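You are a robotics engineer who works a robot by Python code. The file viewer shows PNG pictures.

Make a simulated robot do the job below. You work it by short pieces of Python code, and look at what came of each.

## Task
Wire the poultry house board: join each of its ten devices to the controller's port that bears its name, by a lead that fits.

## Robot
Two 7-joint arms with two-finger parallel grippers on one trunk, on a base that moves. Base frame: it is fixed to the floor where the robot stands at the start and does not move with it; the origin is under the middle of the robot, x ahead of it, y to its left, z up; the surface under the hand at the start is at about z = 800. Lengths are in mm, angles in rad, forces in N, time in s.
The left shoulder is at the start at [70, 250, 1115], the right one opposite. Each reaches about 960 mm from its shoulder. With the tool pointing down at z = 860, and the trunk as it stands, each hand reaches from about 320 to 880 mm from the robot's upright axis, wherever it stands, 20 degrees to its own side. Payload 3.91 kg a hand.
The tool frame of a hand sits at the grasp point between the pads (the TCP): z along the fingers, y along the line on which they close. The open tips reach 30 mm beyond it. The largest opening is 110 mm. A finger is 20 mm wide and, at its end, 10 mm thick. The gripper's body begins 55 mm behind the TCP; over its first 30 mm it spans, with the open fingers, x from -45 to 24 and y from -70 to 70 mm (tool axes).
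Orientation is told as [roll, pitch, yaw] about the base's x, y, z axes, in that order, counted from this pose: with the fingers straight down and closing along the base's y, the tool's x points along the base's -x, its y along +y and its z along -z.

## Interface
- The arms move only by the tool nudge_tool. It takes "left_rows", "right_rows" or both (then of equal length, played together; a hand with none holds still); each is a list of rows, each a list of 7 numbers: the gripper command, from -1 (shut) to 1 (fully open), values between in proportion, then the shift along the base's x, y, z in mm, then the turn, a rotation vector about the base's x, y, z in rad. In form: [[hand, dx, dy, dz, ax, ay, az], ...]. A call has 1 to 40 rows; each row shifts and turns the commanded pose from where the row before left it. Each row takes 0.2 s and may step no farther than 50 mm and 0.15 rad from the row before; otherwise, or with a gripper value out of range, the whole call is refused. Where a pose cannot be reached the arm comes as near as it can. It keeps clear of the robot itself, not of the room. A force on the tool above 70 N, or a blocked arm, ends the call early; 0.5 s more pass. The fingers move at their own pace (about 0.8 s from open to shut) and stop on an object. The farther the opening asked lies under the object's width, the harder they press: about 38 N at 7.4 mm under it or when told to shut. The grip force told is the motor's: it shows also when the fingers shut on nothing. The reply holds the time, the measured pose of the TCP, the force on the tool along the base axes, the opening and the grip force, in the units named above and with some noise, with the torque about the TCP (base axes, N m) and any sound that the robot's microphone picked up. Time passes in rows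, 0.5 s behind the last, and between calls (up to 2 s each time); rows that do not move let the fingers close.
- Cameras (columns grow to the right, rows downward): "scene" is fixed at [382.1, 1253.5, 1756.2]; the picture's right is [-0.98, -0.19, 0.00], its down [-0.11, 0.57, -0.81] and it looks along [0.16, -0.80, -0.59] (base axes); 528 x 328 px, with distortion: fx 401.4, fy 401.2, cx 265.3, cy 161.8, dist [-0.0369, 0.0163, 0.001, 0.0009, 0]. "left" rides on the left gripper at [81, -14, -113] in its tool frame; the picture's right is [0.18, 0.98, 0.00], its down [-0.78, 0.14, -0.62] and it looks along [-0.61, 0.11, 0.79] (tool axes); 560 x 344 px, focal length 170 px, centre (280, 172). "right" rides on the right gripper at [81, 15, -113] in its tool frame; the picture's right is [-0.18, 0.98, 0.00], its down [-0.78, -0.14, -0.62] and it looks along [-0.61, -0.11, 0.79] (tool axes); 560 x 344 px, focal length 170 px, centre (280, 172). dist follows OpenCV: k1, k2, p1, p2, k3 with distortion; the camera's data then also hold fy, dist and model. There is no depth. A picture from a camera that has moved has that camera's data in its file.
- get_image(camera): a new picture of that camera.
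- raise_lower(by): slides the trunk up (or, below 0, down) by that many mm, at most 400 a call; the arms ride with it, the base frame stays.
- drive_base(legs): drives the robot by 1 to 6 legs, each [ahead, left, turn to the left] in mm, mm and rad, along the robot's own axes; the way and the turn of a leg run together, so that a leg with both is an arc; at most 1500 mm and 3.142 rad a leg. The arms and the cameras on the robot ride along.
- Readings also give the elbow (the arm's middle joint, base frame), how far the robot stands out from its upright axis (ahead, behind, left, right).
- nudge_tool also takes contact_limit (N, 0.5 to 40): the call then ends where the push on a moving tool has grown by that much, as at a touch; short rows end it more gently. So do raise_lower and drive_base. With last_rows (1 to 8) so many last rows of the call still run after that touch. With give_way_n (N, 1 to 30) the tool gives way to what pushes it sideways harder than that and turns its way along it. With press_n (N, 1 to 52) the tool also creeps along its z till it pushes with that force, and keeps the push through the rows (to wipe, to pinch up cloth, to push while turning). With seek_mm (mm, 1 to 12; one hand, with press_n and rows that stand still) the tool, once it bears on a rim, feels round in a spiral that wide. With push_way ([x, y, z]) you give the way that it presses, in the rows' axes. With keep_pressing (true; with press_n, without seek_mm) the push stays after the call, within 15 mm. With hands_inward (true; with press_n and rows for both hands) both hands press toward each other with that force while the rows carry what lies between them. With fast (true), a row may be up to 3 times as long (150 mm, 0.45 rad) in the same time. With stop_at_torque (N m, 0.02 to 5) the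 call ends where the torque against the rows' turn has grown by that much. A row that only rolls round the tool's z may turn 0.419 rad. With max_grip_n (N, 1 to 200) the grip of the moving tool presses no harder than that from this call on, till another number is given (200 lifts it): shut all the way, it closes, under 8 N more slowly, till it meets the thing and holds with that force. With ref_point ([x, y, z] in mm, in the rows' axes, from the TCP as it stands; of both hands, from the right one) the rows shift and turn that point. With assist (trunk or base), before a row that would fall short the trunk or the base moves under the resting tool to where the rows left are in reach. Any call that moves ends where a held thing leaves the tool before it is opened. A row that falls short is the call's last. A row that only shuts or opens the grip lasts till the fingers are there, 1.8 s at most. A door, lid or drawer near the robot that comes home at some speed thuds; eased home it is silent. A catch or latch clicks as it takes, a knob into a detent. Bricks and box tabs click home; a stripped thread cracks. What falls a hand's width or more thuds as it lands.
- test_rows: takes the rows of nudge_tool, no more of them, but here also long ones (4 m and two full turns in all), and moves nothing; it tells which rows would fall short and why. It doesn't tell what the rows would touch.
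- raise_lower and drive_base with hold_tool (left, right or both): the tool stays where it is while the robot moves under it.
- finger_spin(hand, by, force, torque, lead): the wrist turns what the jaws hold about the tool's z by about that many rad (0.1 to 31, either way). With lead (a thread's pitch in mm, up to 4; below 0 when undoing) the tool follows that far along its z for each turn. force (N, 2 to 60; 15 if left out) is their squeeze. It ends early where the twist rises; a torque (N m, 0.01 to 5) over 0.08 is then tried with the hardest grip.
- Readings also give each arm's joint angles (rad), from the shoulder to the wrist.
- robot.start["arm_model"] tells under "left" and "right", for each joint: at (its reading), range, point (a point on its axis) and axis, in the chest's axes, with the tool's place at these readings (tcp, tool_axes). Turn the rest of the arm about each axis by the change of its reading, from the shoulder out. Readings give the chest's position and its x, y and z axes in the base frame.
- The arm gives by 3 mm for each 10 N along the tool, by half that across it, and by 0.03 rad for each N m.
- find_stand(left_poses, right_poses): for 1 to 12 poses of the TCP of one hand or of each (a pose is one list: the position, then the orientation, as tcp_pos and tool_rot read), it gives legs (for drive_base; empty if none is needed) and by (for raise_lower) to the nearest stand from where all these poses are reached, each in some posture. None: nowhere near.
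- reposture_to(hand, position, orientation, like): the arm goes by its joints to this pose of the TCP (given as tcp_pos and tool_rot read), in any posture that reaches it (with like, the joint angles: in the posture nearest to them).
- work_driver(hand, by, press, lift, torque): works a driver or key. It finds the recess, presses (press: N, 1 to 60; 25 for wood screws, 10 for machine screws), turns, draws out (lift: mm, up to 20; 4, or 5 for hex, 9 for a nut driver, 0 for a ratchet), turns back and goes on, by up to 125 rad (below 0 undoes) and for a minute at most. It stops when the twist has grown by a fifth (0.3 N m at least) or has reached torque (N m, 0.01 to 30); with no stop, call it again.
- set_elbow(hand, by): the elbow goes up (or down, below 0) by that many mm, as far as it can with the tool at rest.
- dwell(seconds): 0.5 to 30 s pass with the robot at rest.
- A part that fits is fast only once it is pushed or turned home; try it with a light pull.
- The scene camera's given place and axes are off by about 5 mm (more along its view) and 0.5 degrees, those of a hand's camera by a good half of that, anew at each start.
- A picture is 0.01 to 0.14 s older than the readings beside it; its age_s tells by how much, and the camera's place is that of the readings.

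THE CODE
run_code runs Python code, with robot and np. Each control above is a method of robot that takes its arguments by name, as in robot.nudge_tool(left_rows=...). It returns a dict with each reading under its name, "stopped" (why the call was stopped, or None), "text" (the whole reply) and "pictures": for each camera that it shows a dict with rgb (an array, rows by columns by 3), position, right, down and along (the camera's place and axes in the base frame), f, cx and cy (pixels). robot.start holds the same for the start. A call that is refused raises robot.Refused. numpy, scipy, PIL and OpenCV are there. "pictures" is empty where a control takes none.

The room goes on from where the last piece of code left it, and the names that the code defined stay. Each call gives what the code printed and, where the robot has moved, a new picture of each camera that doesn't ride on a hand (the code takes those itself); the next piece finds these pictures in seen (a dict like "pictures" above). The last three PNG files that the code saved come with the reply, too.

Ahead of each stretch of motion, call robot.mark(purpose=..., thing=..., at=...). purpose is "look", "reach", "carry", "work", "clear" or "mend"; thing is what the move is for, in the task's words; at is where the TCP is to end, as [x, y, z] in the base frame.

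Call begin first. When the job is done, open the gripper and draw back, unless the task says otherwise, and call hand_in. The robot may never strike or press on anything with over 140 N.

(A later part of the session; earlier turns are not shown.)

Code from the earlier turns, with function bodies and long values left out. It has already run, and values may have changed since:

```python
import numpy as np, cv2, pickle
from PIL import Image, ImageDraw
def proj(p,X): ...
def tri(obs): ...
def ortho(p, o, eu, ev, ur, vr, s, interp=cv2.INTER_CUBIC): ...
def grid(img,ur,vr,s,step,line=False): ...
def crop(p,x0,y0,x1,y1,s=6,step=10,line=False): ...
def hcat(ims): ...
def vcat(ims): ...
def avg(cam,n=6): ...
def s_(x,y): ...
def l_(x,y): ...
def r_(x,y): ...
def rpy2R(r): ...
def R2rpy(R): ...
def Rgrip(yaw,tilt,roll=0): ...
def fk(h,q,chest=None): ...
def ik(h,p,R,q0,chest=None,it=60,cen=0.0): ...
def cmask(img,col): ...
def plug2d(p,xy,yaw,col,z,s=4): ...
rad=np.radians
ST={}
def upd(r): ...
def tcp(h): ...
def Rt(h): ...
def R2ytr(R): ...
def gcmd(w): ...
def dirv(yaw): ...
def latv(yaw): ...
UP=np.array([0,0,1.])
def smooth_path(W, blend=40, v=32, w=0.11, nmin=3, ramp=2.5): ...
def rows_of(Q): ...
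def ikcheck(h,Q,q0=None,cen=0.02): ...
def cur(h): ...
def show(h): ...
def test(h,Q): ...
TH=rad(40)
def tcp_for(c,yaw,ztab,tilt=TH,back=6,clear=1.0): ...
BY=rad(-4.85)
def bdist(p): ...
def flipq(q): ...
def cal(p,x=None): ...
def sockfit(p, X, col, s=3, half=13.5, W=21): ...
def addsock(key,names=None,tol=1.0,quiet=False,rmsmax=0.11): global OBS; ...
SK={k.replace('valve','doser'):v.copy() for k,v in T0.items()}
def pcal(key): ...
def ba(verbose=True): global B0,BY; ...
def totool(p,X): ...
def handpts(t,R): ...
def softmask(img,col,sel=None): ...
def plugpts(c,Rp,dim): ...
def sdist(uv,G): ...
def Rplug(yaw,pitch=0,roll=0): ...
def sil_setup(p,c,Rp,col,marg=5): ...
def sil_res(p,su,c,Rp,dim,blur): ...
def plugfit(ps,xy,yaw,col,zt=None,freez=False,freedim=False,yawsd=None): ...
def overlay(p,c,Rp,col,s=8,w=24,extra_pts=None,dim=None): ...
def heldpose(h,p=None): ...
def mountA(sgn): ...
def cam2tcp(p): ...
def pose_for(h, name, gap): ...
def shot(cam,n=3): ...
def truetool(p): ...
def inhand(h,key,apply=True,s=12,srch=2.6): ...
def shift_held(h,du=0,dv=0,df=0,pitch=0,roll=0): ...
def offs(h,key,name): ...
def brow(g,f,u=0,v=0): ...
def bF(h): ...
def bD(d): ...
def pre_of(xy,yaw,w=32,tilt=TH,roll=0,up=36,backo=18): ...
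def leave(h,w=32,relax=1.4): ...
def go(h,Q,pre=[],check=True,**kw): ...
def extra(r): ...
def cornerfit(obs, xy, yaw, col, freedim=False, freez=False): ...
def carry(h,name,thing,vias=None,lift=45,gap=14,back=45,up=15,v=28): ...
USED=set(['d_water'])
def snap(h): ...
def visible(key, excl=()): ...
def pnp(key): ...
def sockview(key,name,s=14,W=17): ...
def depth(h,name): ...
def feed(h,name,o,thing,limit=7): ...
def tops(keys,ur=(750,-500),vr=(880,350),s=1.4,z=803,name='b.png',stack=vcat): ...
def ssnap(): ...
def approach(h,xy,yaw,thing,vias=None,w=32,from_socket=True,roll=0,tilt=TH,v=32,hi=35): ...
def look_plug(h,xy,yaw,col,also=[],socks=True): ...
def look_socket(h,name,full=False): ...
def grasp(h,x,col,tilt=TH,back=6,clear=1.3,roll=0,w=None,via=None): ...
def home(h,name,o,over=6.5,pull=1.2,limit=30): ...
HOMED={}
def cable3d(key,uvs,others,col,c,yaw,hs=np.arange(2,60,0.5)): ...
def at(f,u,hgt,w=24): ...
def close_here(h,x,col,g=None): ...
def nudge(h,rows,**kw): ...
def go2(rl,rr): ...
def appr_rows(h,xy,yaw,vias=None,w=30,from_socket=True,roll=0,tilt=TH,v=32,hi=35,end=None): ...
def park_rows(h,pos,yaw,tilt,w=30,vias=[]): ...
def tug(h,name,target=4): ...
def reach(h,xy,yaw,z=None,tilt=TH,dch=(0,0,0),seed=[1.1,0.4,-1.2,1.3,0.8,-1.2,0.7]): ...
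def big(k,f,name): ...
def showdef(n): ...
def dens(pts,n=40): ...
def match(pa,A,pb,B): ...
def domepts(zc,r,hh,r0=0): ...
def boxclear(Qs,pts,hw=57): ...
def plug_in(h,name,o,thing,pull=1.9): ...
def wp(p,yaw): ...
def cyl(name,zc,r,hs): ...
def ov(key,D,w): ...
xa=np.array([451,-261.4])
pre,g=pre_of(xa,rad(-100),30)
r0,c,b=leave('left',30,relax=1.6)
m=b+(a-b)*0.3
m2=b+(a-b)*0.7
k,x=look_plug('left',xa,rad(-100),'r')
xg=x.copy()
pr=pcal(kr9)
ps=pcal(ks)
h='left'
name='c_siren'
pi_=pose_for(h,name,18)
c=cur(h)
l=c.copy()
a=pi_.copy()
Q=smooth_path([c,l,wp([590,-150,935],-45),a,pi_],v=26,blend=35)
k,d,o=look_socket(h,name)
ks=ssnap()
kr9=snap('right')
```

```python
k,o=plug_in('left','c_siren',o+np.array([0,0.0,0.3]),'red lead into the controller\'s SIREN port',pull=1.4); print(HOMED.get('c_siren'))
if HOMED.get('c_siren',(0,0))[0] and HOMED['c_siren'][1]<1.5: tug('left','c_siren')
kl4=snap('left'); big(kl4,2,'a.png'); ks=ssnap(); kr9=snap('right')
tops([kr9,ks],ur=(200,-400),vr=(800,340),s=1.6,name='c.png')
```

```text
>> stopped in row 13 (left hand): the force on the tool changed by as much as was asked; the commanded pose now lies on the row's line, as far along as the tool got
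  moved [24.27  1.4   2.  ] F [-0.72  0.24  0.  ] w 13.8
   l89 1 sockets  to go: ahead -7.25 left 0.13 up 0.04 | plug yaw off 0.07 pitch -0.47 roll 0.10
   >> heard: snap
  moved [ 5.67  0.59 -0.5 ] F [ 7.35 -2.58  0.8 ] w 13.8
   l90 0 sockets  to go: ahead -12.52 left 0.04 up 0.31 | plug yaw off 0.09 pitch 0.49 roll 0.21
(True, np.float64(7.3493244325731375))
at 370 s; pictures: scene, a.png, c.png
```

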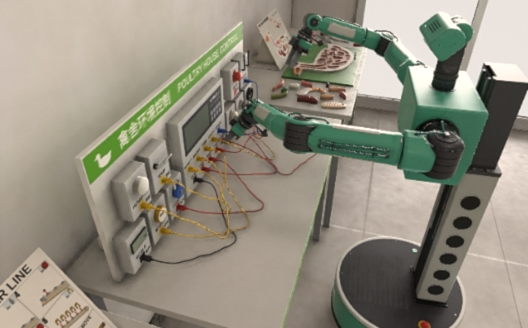

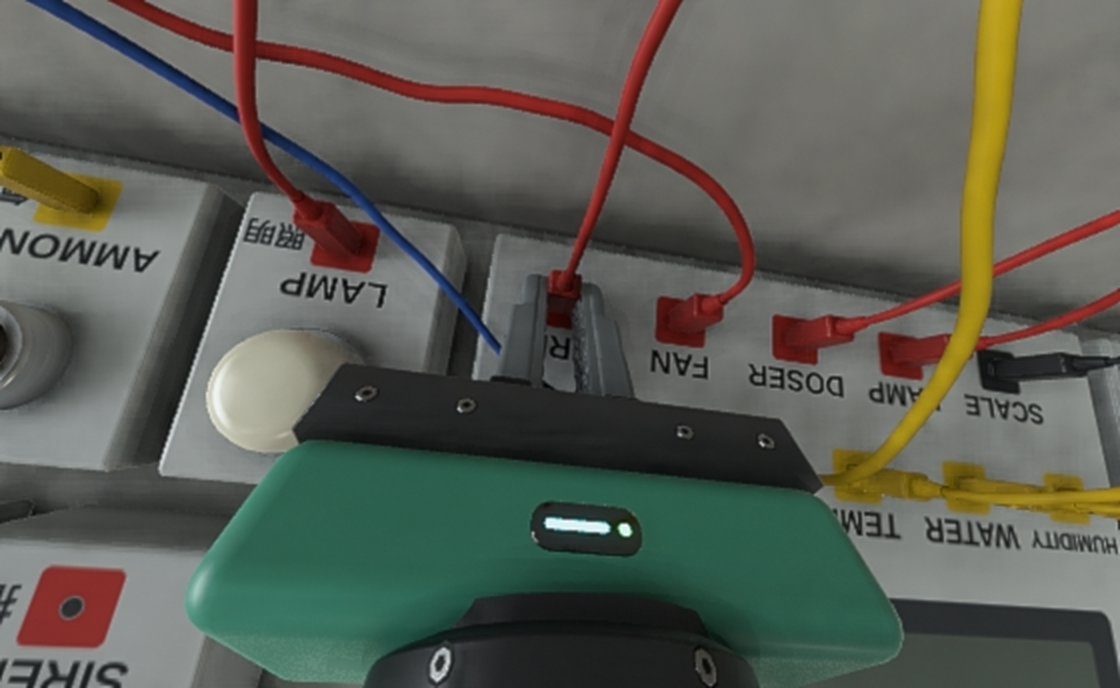

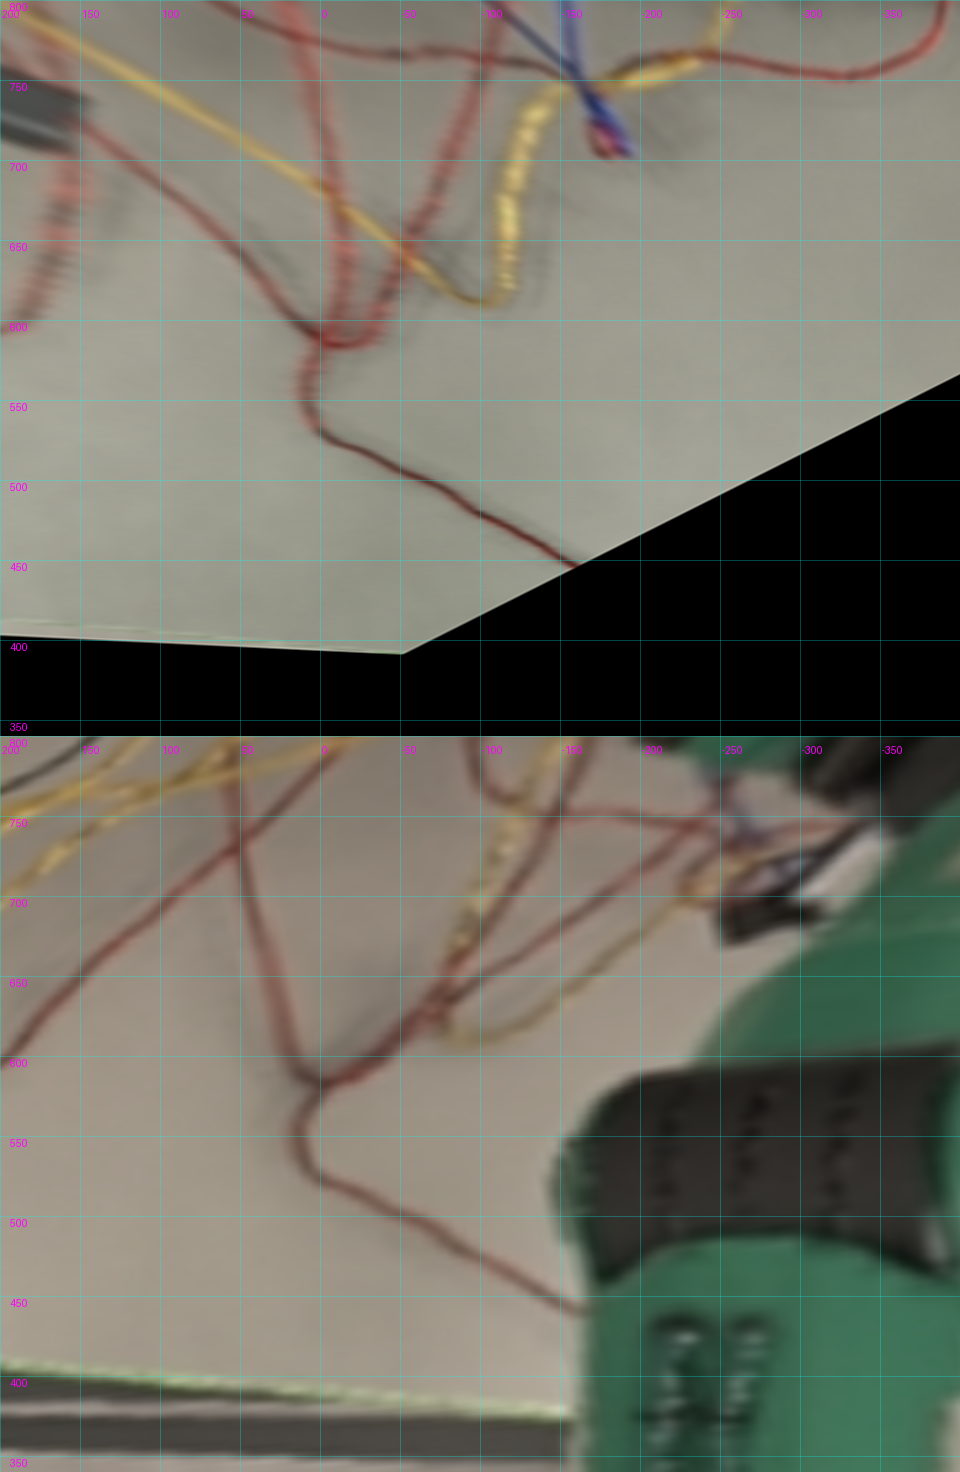

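```python
h='left'
xb=np.array([404,-250.]); pre,g=pre_of(xb,rad(-110),30); r0,c,b=leave(h,28,relax=1.8)
b2=b.copy(); b2[:3]=[700,-80,935]; b2[3]-=rad(3)
a=pre+np.r_[15,15,35,rad(6),0,0,0]; m=(a+b2)/2; m[:3]=[570,-135,965]
Qa=smooth_path([c,b,b2,m,a,pre],blend=35); ikcheck(h,Qa); print(robot.test_rows(left_rows=r0+rows_of(Qa))['text'][:300])
ph=pose_for(h,'d_siren',-17); print(ph)
Qt=smooth_path([cur(h),np.r_[700,-150,1000,BY,TH,0,-1],pose_for(h,'d_siren',40),ph]); ikcheck(h,Qt); print(robot.test_rows(left_rows=rows_of(Qt))['text'])
print([k_ for k_ in ST.keys()]); print(ST['left_tool_rot'] if 'left_tool_rot' in ST else '')
```

```text
ik left worst 0.0 q [ 1.39  0.1  -1.68  1.73  1.61 -0.81 -0.37] elbow [ 464.  267. 1053.] wrist [ 454. -102. 1015.]
every row is in reach
[ 786.43 -247.52 1035.21   -0.09    0.7     0.     -1.  ]
 ik left worst 101.5 q [ 1.67 -0.4  -1.59  0.41  1.14 -1.16  0.91] elbow [ 429.   72. 1163.] wrist [ 698. -181. 1189.]
left hand would fall short: row 12, 13 (row 12: joint 2 at its end (1 is at the shoulder); short by 17.0 mm and 0.0 rad; no clear posture reaches the last pose from here; it does with the base 100.0 mm ahead and 0.0 to the left; it does with the tool turned by [-0.314, -0.349, -0.227] rad about the base axes; with assist the robot looks for a place from which the rows are in reach)
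['stopped', 'time_s', 'left_tcp_pos', 'left_tool_rot', 'left_force', 'left_wrist_torque', 'left_grip_width', 'left_gripper_force', 'left_joint angles', 'left_elbow', 'right_tcp_pos', 'right_tool_rot', 'right_force', 'right_wrist_torque', 'right_grip_width', 'right_gripper_force', 'right_joint angles', 'right_elbow', 'trunk travel left (down, up)', 'robot x, y, heading', 'stands out', 'chest position', 'chest axes', "left joints allow a turn about the tool's z of", 'left_mean force', 'right_mean force', 'stopped in row 13 (left hand)', 'heard', 'stopped in row 11 (left hand)', 'stopped in row 14 (left hand)', 'stopped in row 12 (left hand)', "right joints allow a turn about the tool's z of", 'stopped in row 12 (right hand)', 'stopped in row 13 (right hand)', 'stopped in row 14 (right hand)', 'stopped in row 8 (right hand)', 'stopped in row 15 (right hand)', 'stopped in row 9 (left hand)']
[0.007, -0.705, -0.089]
at 370 s; pictures: scene
```

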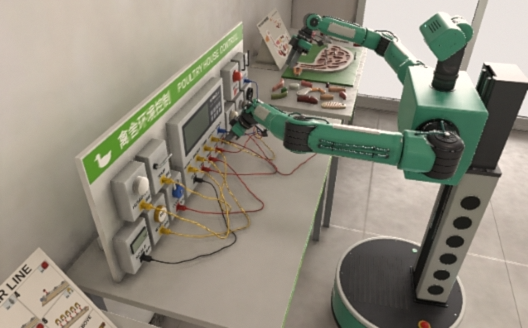

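```python
robot.mark(purpose='reach',thing='second plug of the red SIREN lead',at=g.tolist())
pre2=pre.copy(); pre2[2]+=6
Qa=smooth_path([c,b,b2,m,a,pre2],blend=35)
go(h,Qa,r0)
k,x=look_plug('left',xb,rad(-112),'r')
kr9=snap('right'); big(kr9,3,'b.png'); print(ST['stands out'],ST['robot x, y, heading'])
```

```text
ik left worst 0.0 q [ 1.4   0.1  -1.67  1.74  1.62 -0.81 -0.37] elbow [ 465.  267. 1058.] wrist [ 454. -102. 1021.]
 left t=375.6 tcp [ 411.4 -214.7  872.9] ytr [-110.14   39.36   -0.44] F [-0.1, -0.7, -0.1] T [-0.02, -0.02, -0.01] w 29.8 gf 0.1 stop None
   q [1.536, 0.075, -1.803, 1.742, 1.738, -0.688, -0.377] elbow [469.2, 259.0, 1109.1] chest [3.0, -3.1, 1124.9]
  no sockets seen
   l92 plug [ 402.72 -251.21] yaw -110.2 rms 0.11
[641.0, 290.0, 324.0, 703.0] [-1.7, -1.0, -0.005]
at 376 s; pictures: scene, a.png, b.png
```

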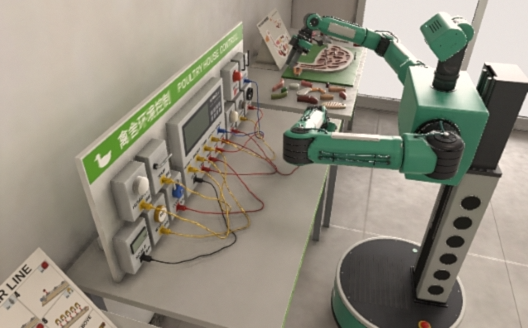

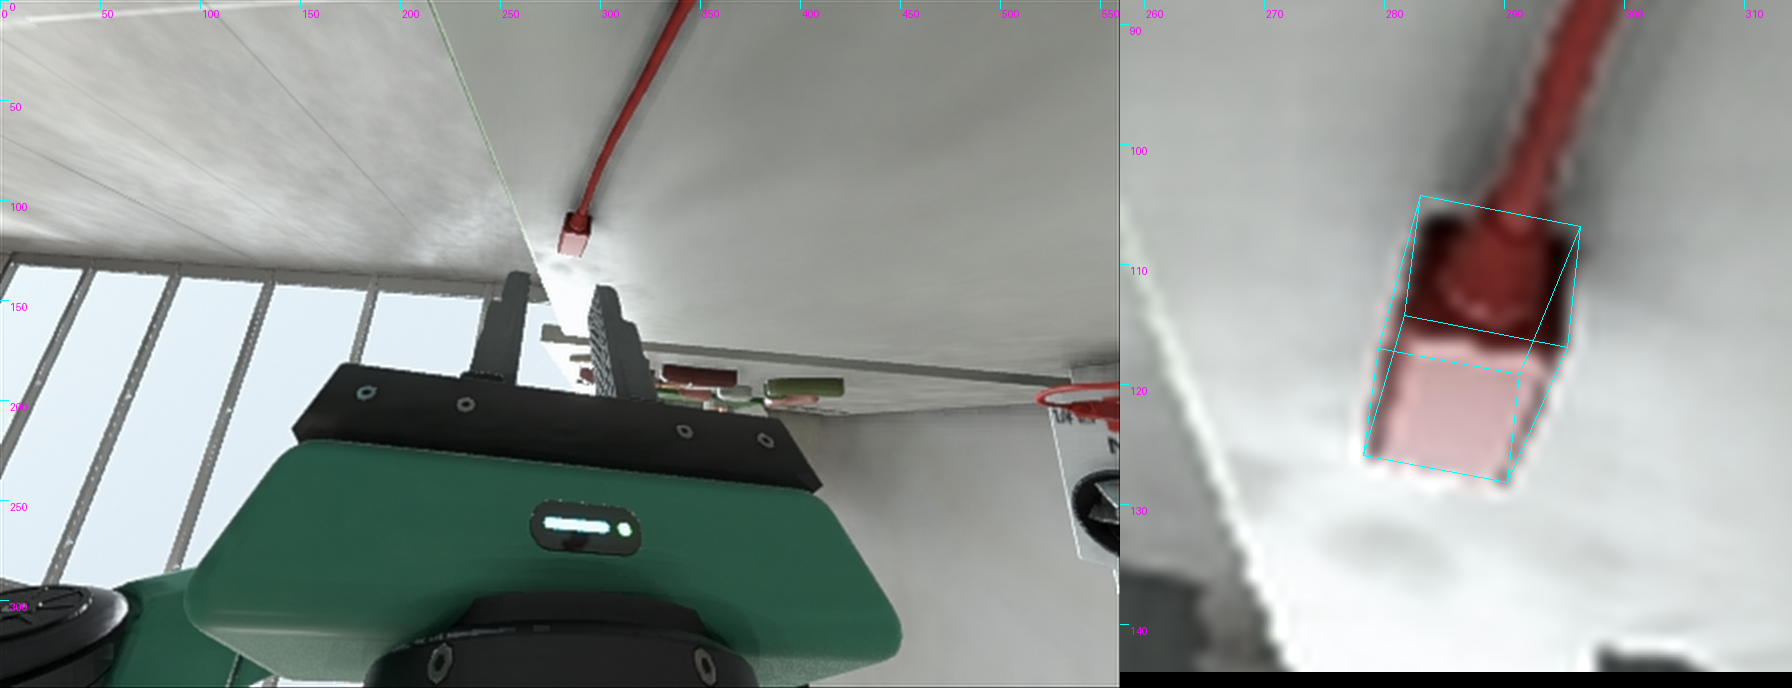

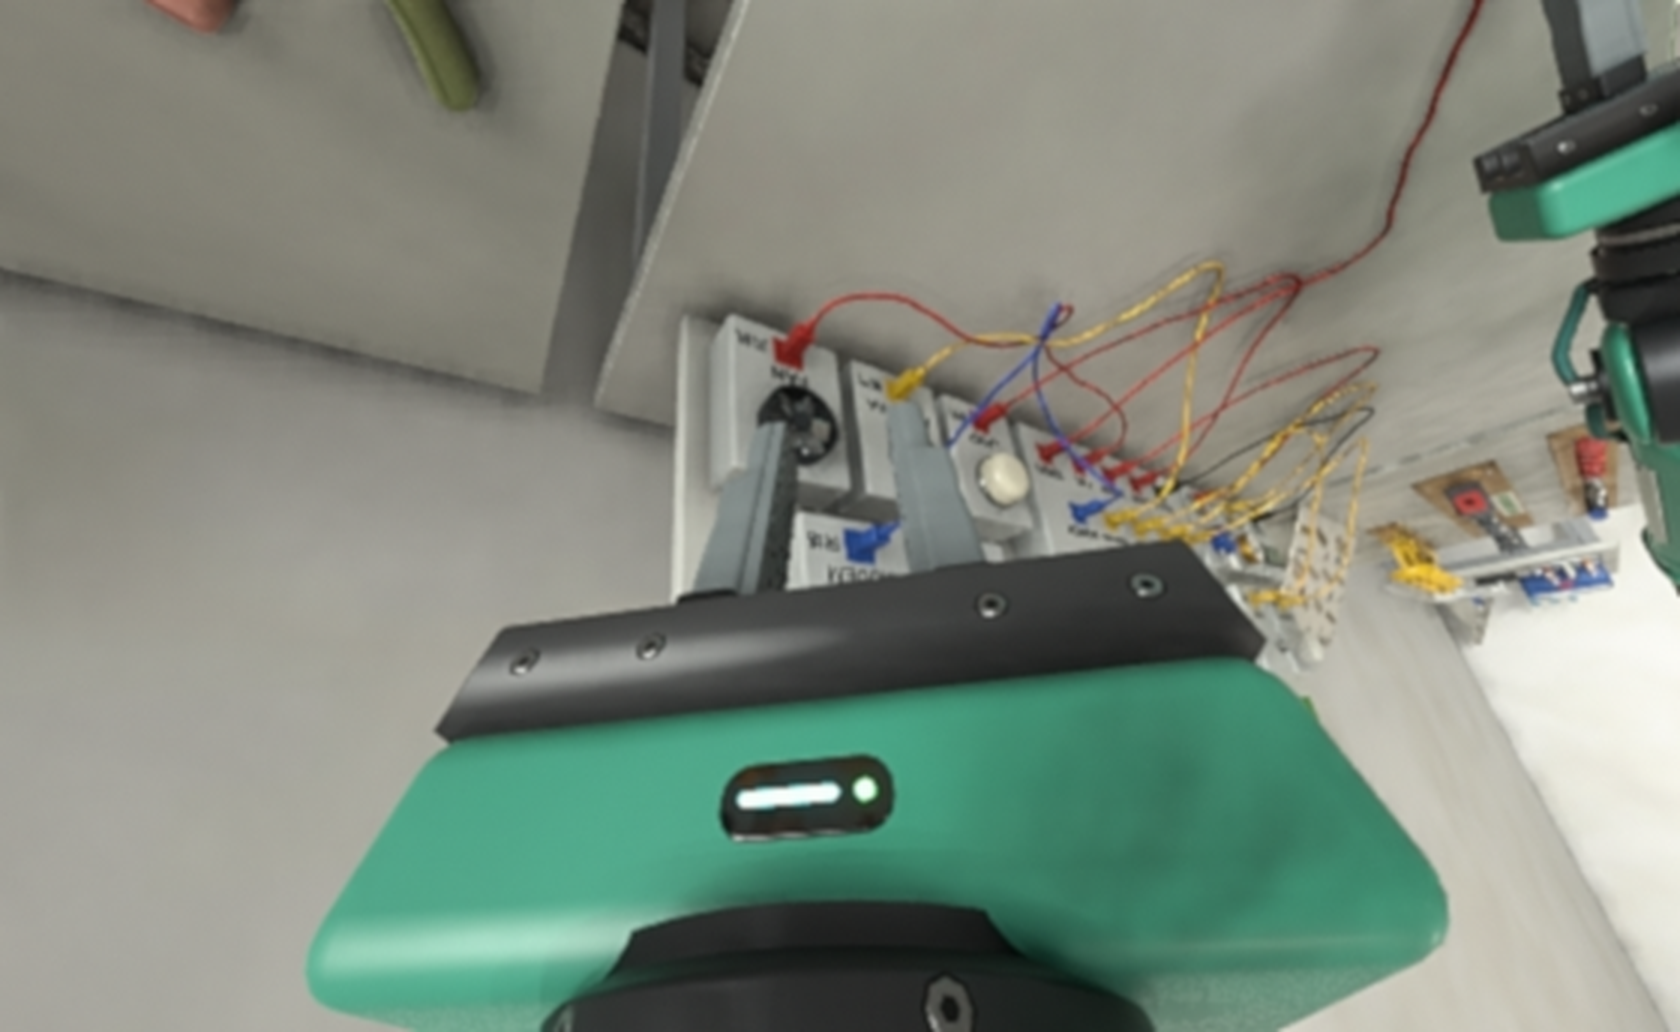

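```python
xg=x.copy(); xg[:2]=[402.4,-252.3]; xg[2]=rad(-110)
k,d=grasp('left',xg,'r',back=6.5,clear=1.9); print(d)
ph=pose_for('left','d_siren',-17)
for sh in ((50,-90),(60,-110),(70,-120),(40,-140)):
    Q=np.linspace(np.r_[560,-150,1020,rad(-35),TH,0,-1],ph-np.r_[sh[0],sh[1],0,0,0,0,0],10)
    Q0=np.linspace(cur('left'),Q[0],8); print(sh); ikcheck('left',np.r_[Q0,Q])
# floor view round the base
pS=pcal(ssnap()); im=crop(pS,280,100,528,328,5,20); dr=ImageDraw.Draw(im)
for (cx,cy),col in (((0,0),(0,255,255)),((60,-110),(255,0,255))):
    for zz in (0,230):
        C=np.array([[cx+290*np.cos(t),cy+290*np.sin(t),zz] for t in np.linspace(0,2*np.pi,50)]); dr.line([tuple(q) for q in (proj(pS,C)-[280,100])*5],fill=col)
im.save('b.png')
```

```text
left t=378.0 tcp [ 408.7 -235.5  829.9] ytr [-110.19   39.88    0.26] F [1.1, 0.3, 0.7] T [0.02, 0.0, 0.03] w 14.0 gf 37.6 stop None
   q [1.468, 0.017, -1.85, 1.67, 1.681, -0.634, -0.386] elbow [469.3, 237.7, 1078.4] chest [3.8, -2.6, 1124.1]
  aimed [ 408.6  -235.27  830.11]
   l93 plug in tool [ 2.07  0.   30.42] lat -0.1
  in hand: front-top 1.28 rear-top 0.48 rear-bottom 0.35
[np.float64(1.2822172859182535), np.float64(0.4768620355657678), np.float64(0.35020365317104296)]
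(50, -90)
 ik left worst 0.0 q [ 1.74 -0.09 -1.67  1.13  1.13 -1.27  1.23] elbow [ 460.  191. 1191.] wrist [ 611. -147. 1186.]
(60, -110)
 ik left worst 0.0 q [ 1.75 -0.03 -1.67  1.23  1.12 -1.28  1.27] elbow [ 462.  216. 1195.] wrist [ 601. -127. 1186.]
(70, -120)
 ik left worst 0.0 q [ 1.76  0.01 -1.67  1.29  1.12 -1.29  1.3 ] elbow [ 463.  230. 1198.] wrist [ 591. -117. 1186.]
(40, -140)
 ik left worst 0.0 q [ 1.74  0.03 -1.67  1.23  1.12 -1.25  1.22] elbow [ 464.  238. 1193.] wrist [ 621.  -97. 1186.]
at 378 s; pictures: scene, a.png, b.png
```

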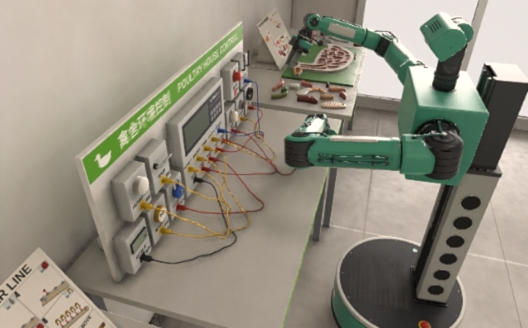

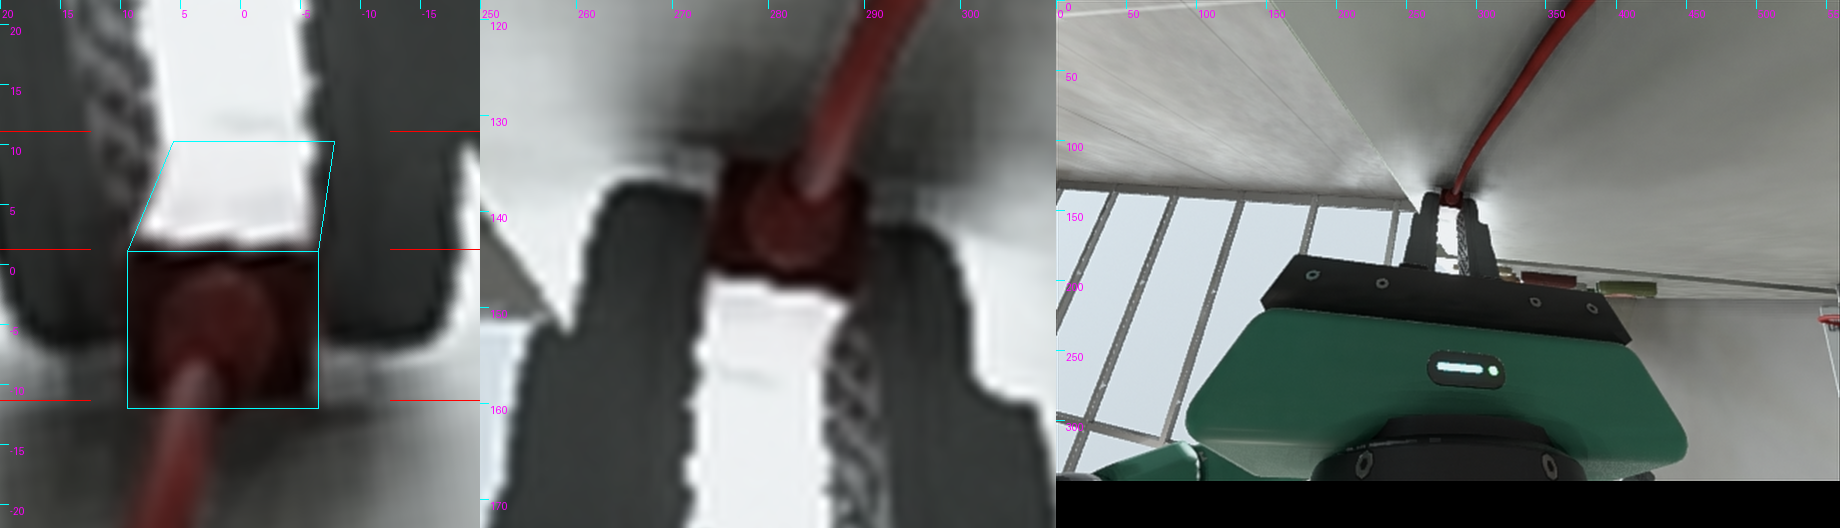

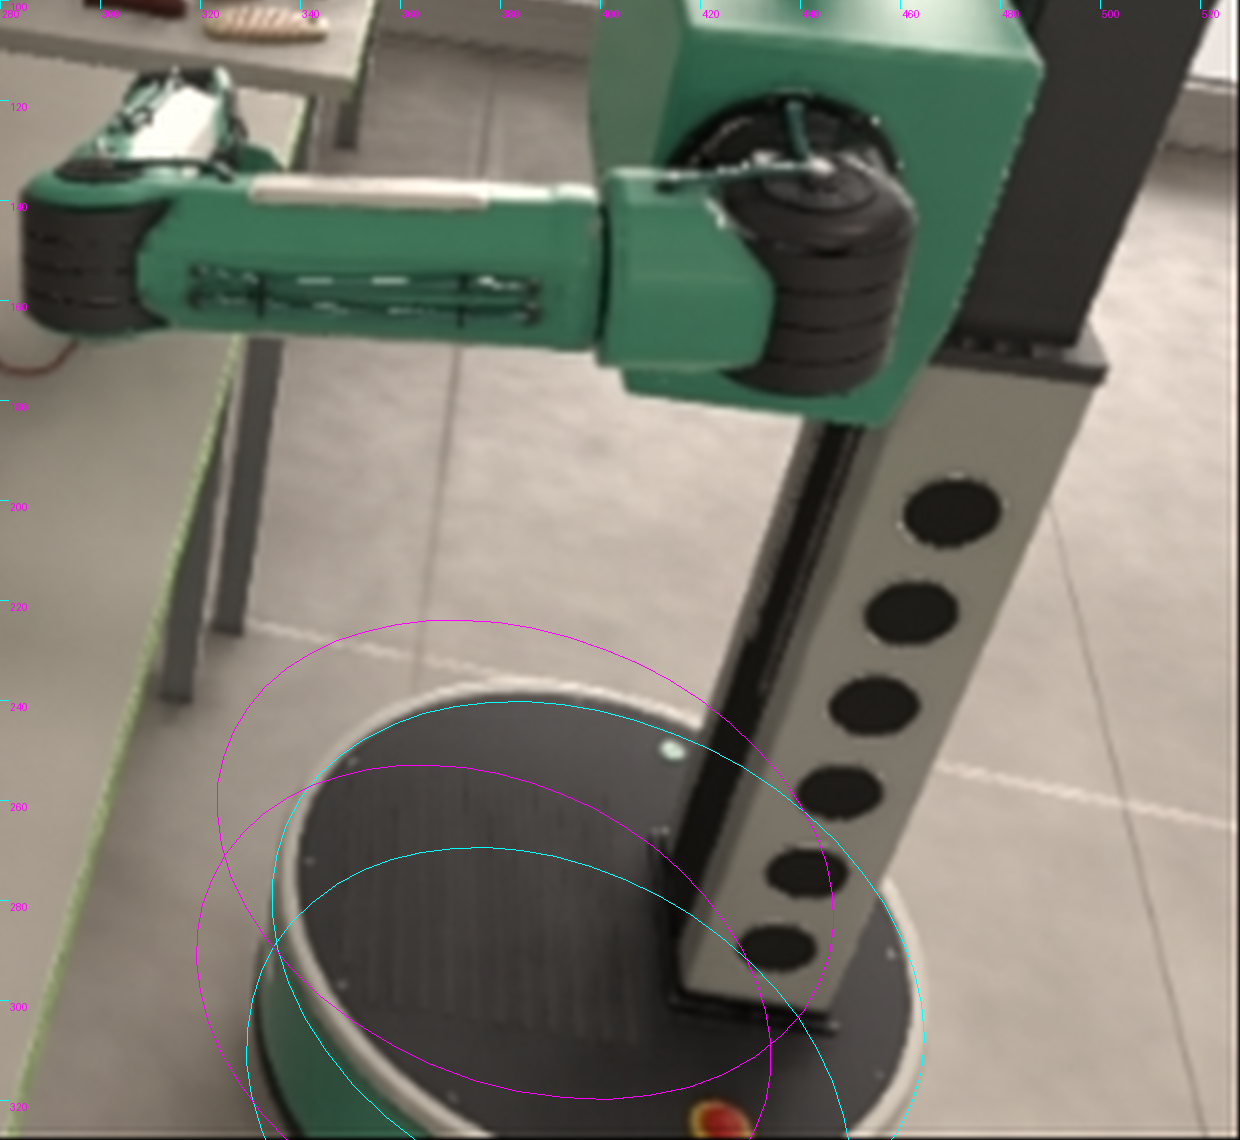

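```python
h='left'; name='d_siren'; shift_held(h,dv=0.35,df=0.2)
c=cur(h); c[6]=-1
l=c.copy(); l[:3]+=[8,8,65]; l[3]+=rad(5)
Q=smooth_path([c,l,wp([560,-135,1030],-18)],v=26,blend=40)
robot.mark(purpose='carry',thing='red lead to the SIREN device',at=pose_for(h,name,-12)[:3].tolist())
go(h,Q)
r=upd(robot.drive_base(legs=[[55,-100,0]])); print(r['stopped']); extra(r); show('left'); show('right'); print(ST['robot x, y, heading'])
kl5=snap('left'); im=addsock(kl5,['d_siren'],tol=0.7) ; big(kl5,2,'a.png'); ks=ssnap(); big(ks,3,'b.png')
p=pcal(kl5); u=proj(p,SK['d_siren']); print(u); crop(p,int(u[0])-20,int(u[1])-20,int(u[0])+20,int(u[1])+20,12,5).save('c.png')
```

```text
ik left worst 0.0 q [ 1.76  0.11 -1.62  1.81  1.06 -1.39  1.46] elbow [ 462.  272. 1201.] wrist [ 440.  -97. 1180.]
 left t=382.1 tcp [ 561.1 -137.7 1030.1] ytr [-17.59  39.88   0.  ] F [-0.3, 0.5, 0.0] T [-0.01, 0.01, -0.02] w 14.0 gf 37.3 stop None
   q [1.883, 0.091, -1.742, 1.799, 1.129, -1.272, 1.532] elbow [452.7, 264.7, 1248.2] chest [2.6, -2.0, 1125.9]
None
 left t=383.9 tcp [ 614.5 -237.6 1029.5] ytr [-17.8   39.99   0.09] F [0.4, -1.1, -0.6] T [-0.03, 0.01, 0.02] w 14.0 gf 37.7 stop None
   q [1.883, 0.093, -1.742, 1.803, 1.127, -1.271, 1.531] elbow [505.1, 164.4, 1246.8] chest [56.4, -101.4, 1125.1]
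 right t=383.9 tcp [ 660.7 -600.7 1078. ] ytr [37.67 29.91  0.15] F [-0.9, 0.7, 0.2] T [0.0, -0.02, 0.04] w 29.7 gf 0.0 stop None
   q [1.635, 1.332, -1.34, 1.606, 1.787, -1.375, -0.372] elbow [233.0, -734.3, 1136.1] chest [56.4, -101.4, 1125.1]
[50.6, -100.0, -0.003]
[291.76 184.13]
at 384 s; pictures: scene, a.png, b.png, c.png
```

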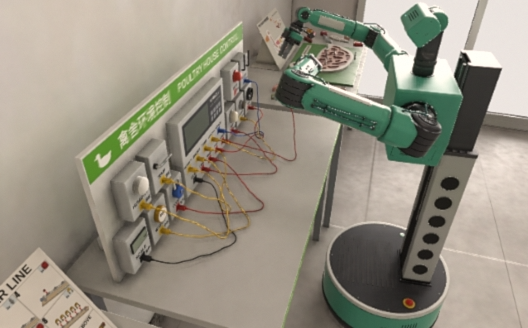

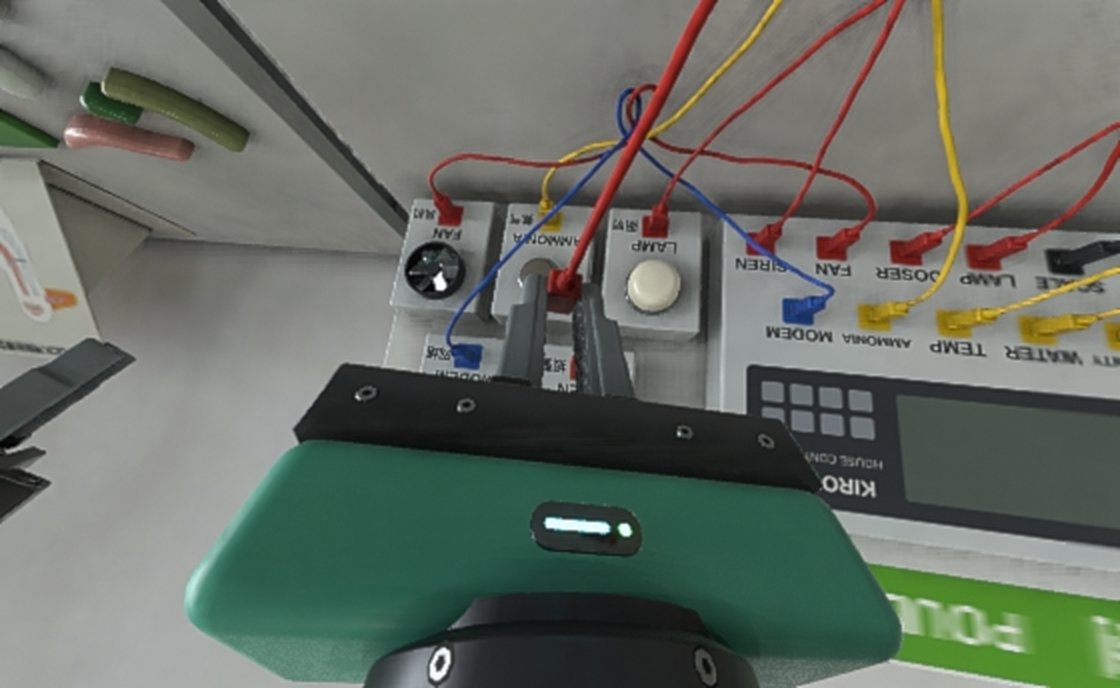

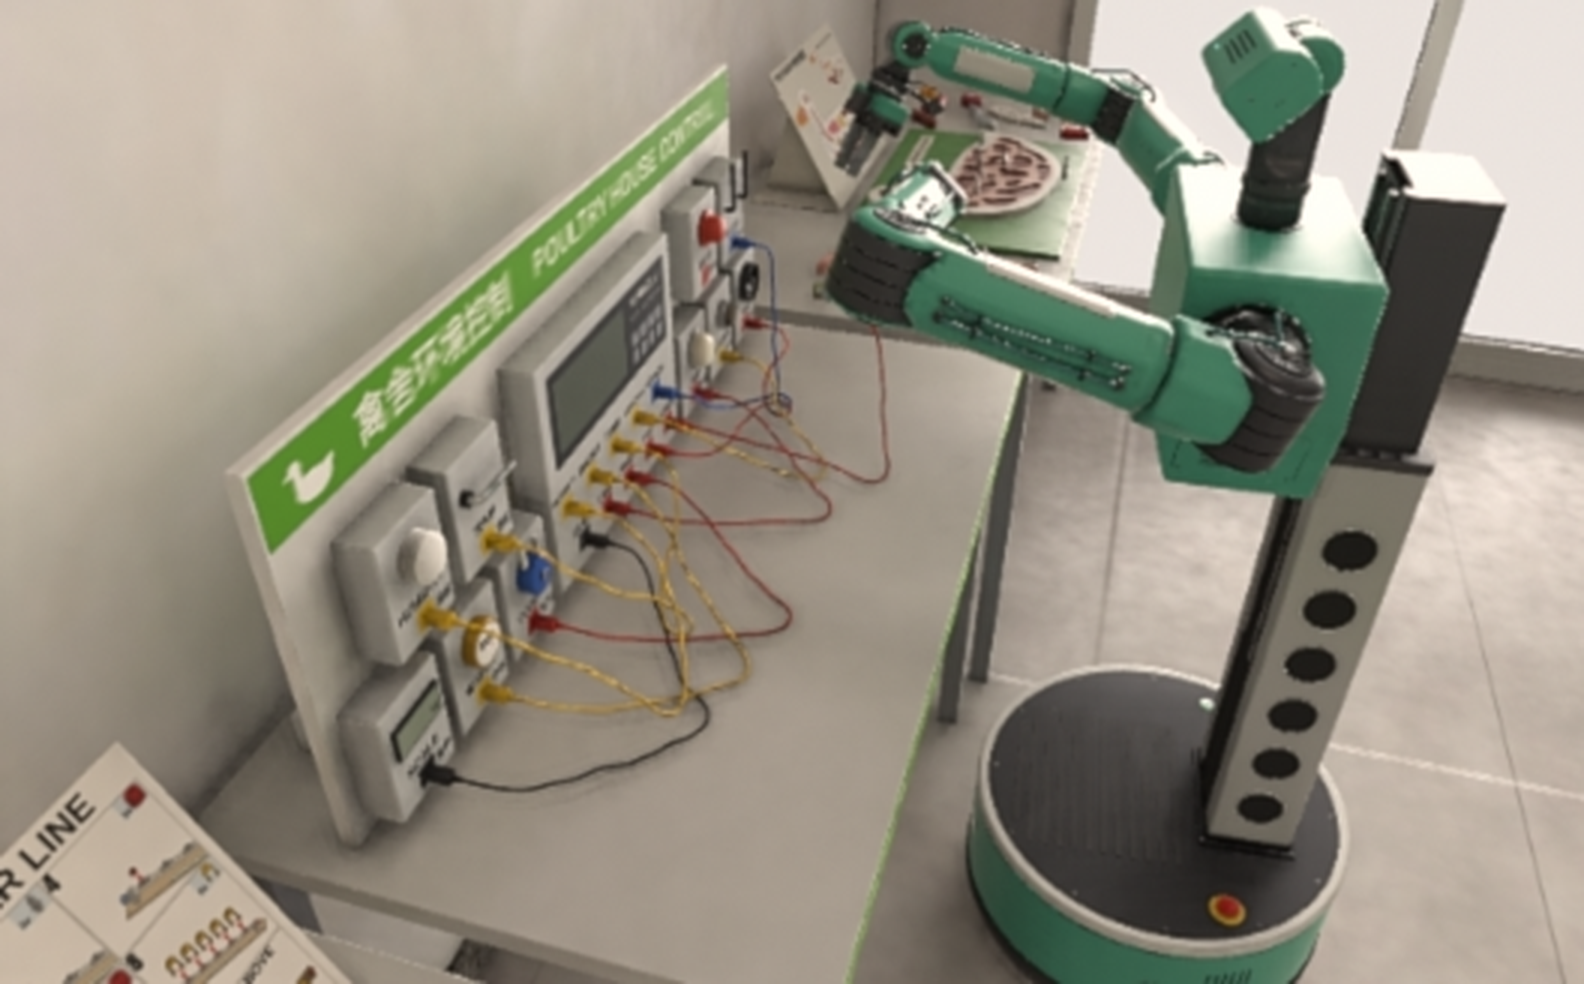

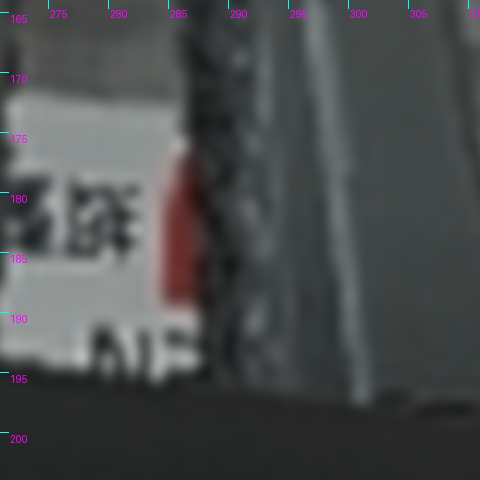

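```python
pi_=pose_for(h,name,14); c=cur(h); c[6]=-1
a=pi_.copy(); a[:3]+=-dirv(BY)*45; a[3]-=rad(2)
Q=smooth_path([c,a,pi_],v=22,blend=35)
go(h,Q)
k,d,o=look_socket(h,name); print(d,o)
print(robot.test_rows(left_rows=[brow(-1,8)]*5)['text'][:200], boxclear([pose_for(h,name,-16)],cyl('d_siren',1082,19,(20,28))))
```

```text
ik left worst 0.0 q [ 1.79 -0.03 -1.71  1.29  1.15 -1.28  1.34] elbow [ 512.  116. 1210.] wrist [ 630. -234. 1185.]
 left t=386.0 tcp [ 755.9 -243.2 1035.3] ytr [-5.1  40.11  0.  ] F [0.3, 1.1, -0.6] T [0.01, -0.05, -0.02] w 14.0 gf 38.6 stop None
   q [1.827, -0.026, -1.765, 1.312, 1.178, -1.243, 1.372] elbow [512.0, 119.0, 1224.2] chest [58.0, -102.0, 1126.3]
  no sockets seen
  in hand: front-top -0.22 rear-top -0.02 rear-bottom 0.24
  to go: ahead 13.47 left 0.62 up 0.20 | plug yaw off -0.13 pitch 0.26 roll -0.00
   l95
[np.float64(-0.21861481873943006), np.float64(-0.016914942495718975), np.float64(0.23678588173794793)] [13.47  0.62  0.2 ]
every row is in reach 4.153193487039189
at 386 s; pictures: scene, a.png
```

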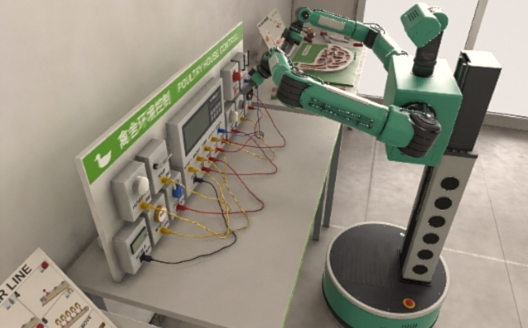

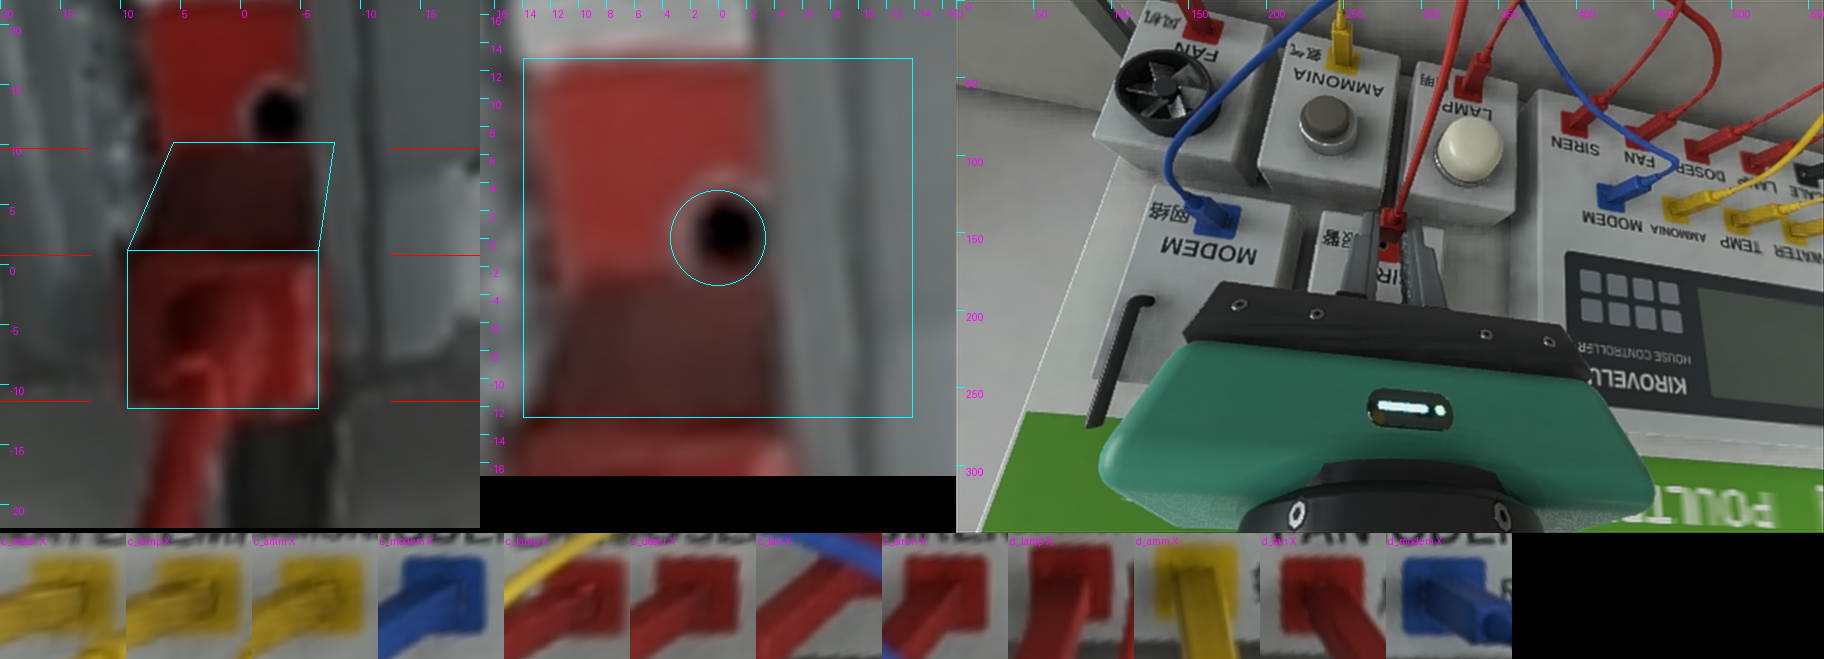

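```python
k,o=plug_in('left','d_siren',o+np.array([0,-0.5,0.5]),'red lead into the SIREN device',pull=1.4); print(HOMED.get('d_siren'))
if HOMED.get('d_siren',(0,0))[0] and HOMED['d_siren'][1]<1.5: tug('left','d_siren')
print(len(USED),sorted(USED)); print(HOMED)
kl6=snap('left'); big(kl6,2,'a.png'); kr10=snap('right'); big(kr10,3,'b.png')
```

```text
>> stopped in row 13 (left hand): the force on the tool changed by as much as was asked; the commanded pose now lies on the row's line, as far along as the tool got
  moved [22.21 -0.29  0.4 ] F [-1.46  0.58 -0.3 ] w 14.0
   l96 0 sockets  to go: ahead -8.43 left 0.45 up 0.94 | plug yaw off 0.01 pitch -0.02 roll 0.09
   >> heard: snap
  moved [ 5.1   0.24 -1.6 ] F [-0.36 -1.64 -3.3 ] w 14.0
   l97 0 sockets  to go: ahead -14.52 left 0.11 up 1.92 | plug yaw off -0.20 pitch -0.11 roll 0.08
(True, np.float64(-0.36027505412477606))
  tug [ 2.83 -2.57 -2.9 ]
   l98 0 sockets  to go: ahead -14.77 left -0.61 up 0.11 | plug yaw off -0.24 pitch -0.00 roll -0.02
20 ['c_amm', 'c_doser', 'c_fan', 'c_hum', 'c_lamp', 'c_modem', 'c_scale', 'c_siren', 'c_temp', 'c_water', 'd_amm', 'd_doser', 'd_fan', 'd_hum', 'd_lamp', 'd_modem', 'd_scale', 'd_siren', 'd_temp', 'd_water']
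{'c_water': (True, np.float64(2.36892083534047)), 'c_doser': (True, np.float64(7.206991773908712)), 'c_lamp': (True, np.float64(5.296272312044678)), 'c_temp': (True, np.float64(1.3123982184653802)), 'c_fan': (True, np.float64(5.185505851927136)), 'c_amm': (True, np.float64(-2.2322044882167273)), 'c_modem': (True, np.float64(1.7846888691642966)), 'd_temp': (True, np.float64(0.28649672642944946)), 'd_amm': (True, np.float64(-0.004845652880471119)), 'd_fan': (True, np.float64(8.883057634124498)), 'd_modem': (True, np.float64(2.828898251313026)), 'd_lamp': (True, np.float64(7.95570950143038)), 'c_hum': (True, np.float64(1.6198990450699293)), 'd_hum': (True, np.float64(-1.9839450306660913)), 'c_siren': (True, np.float64(7.3493244325731375)), 'd_siren': (True, np.float64(-0.36027505412477606))}
at 393 s; pictures: scene, a.png, b.png
```

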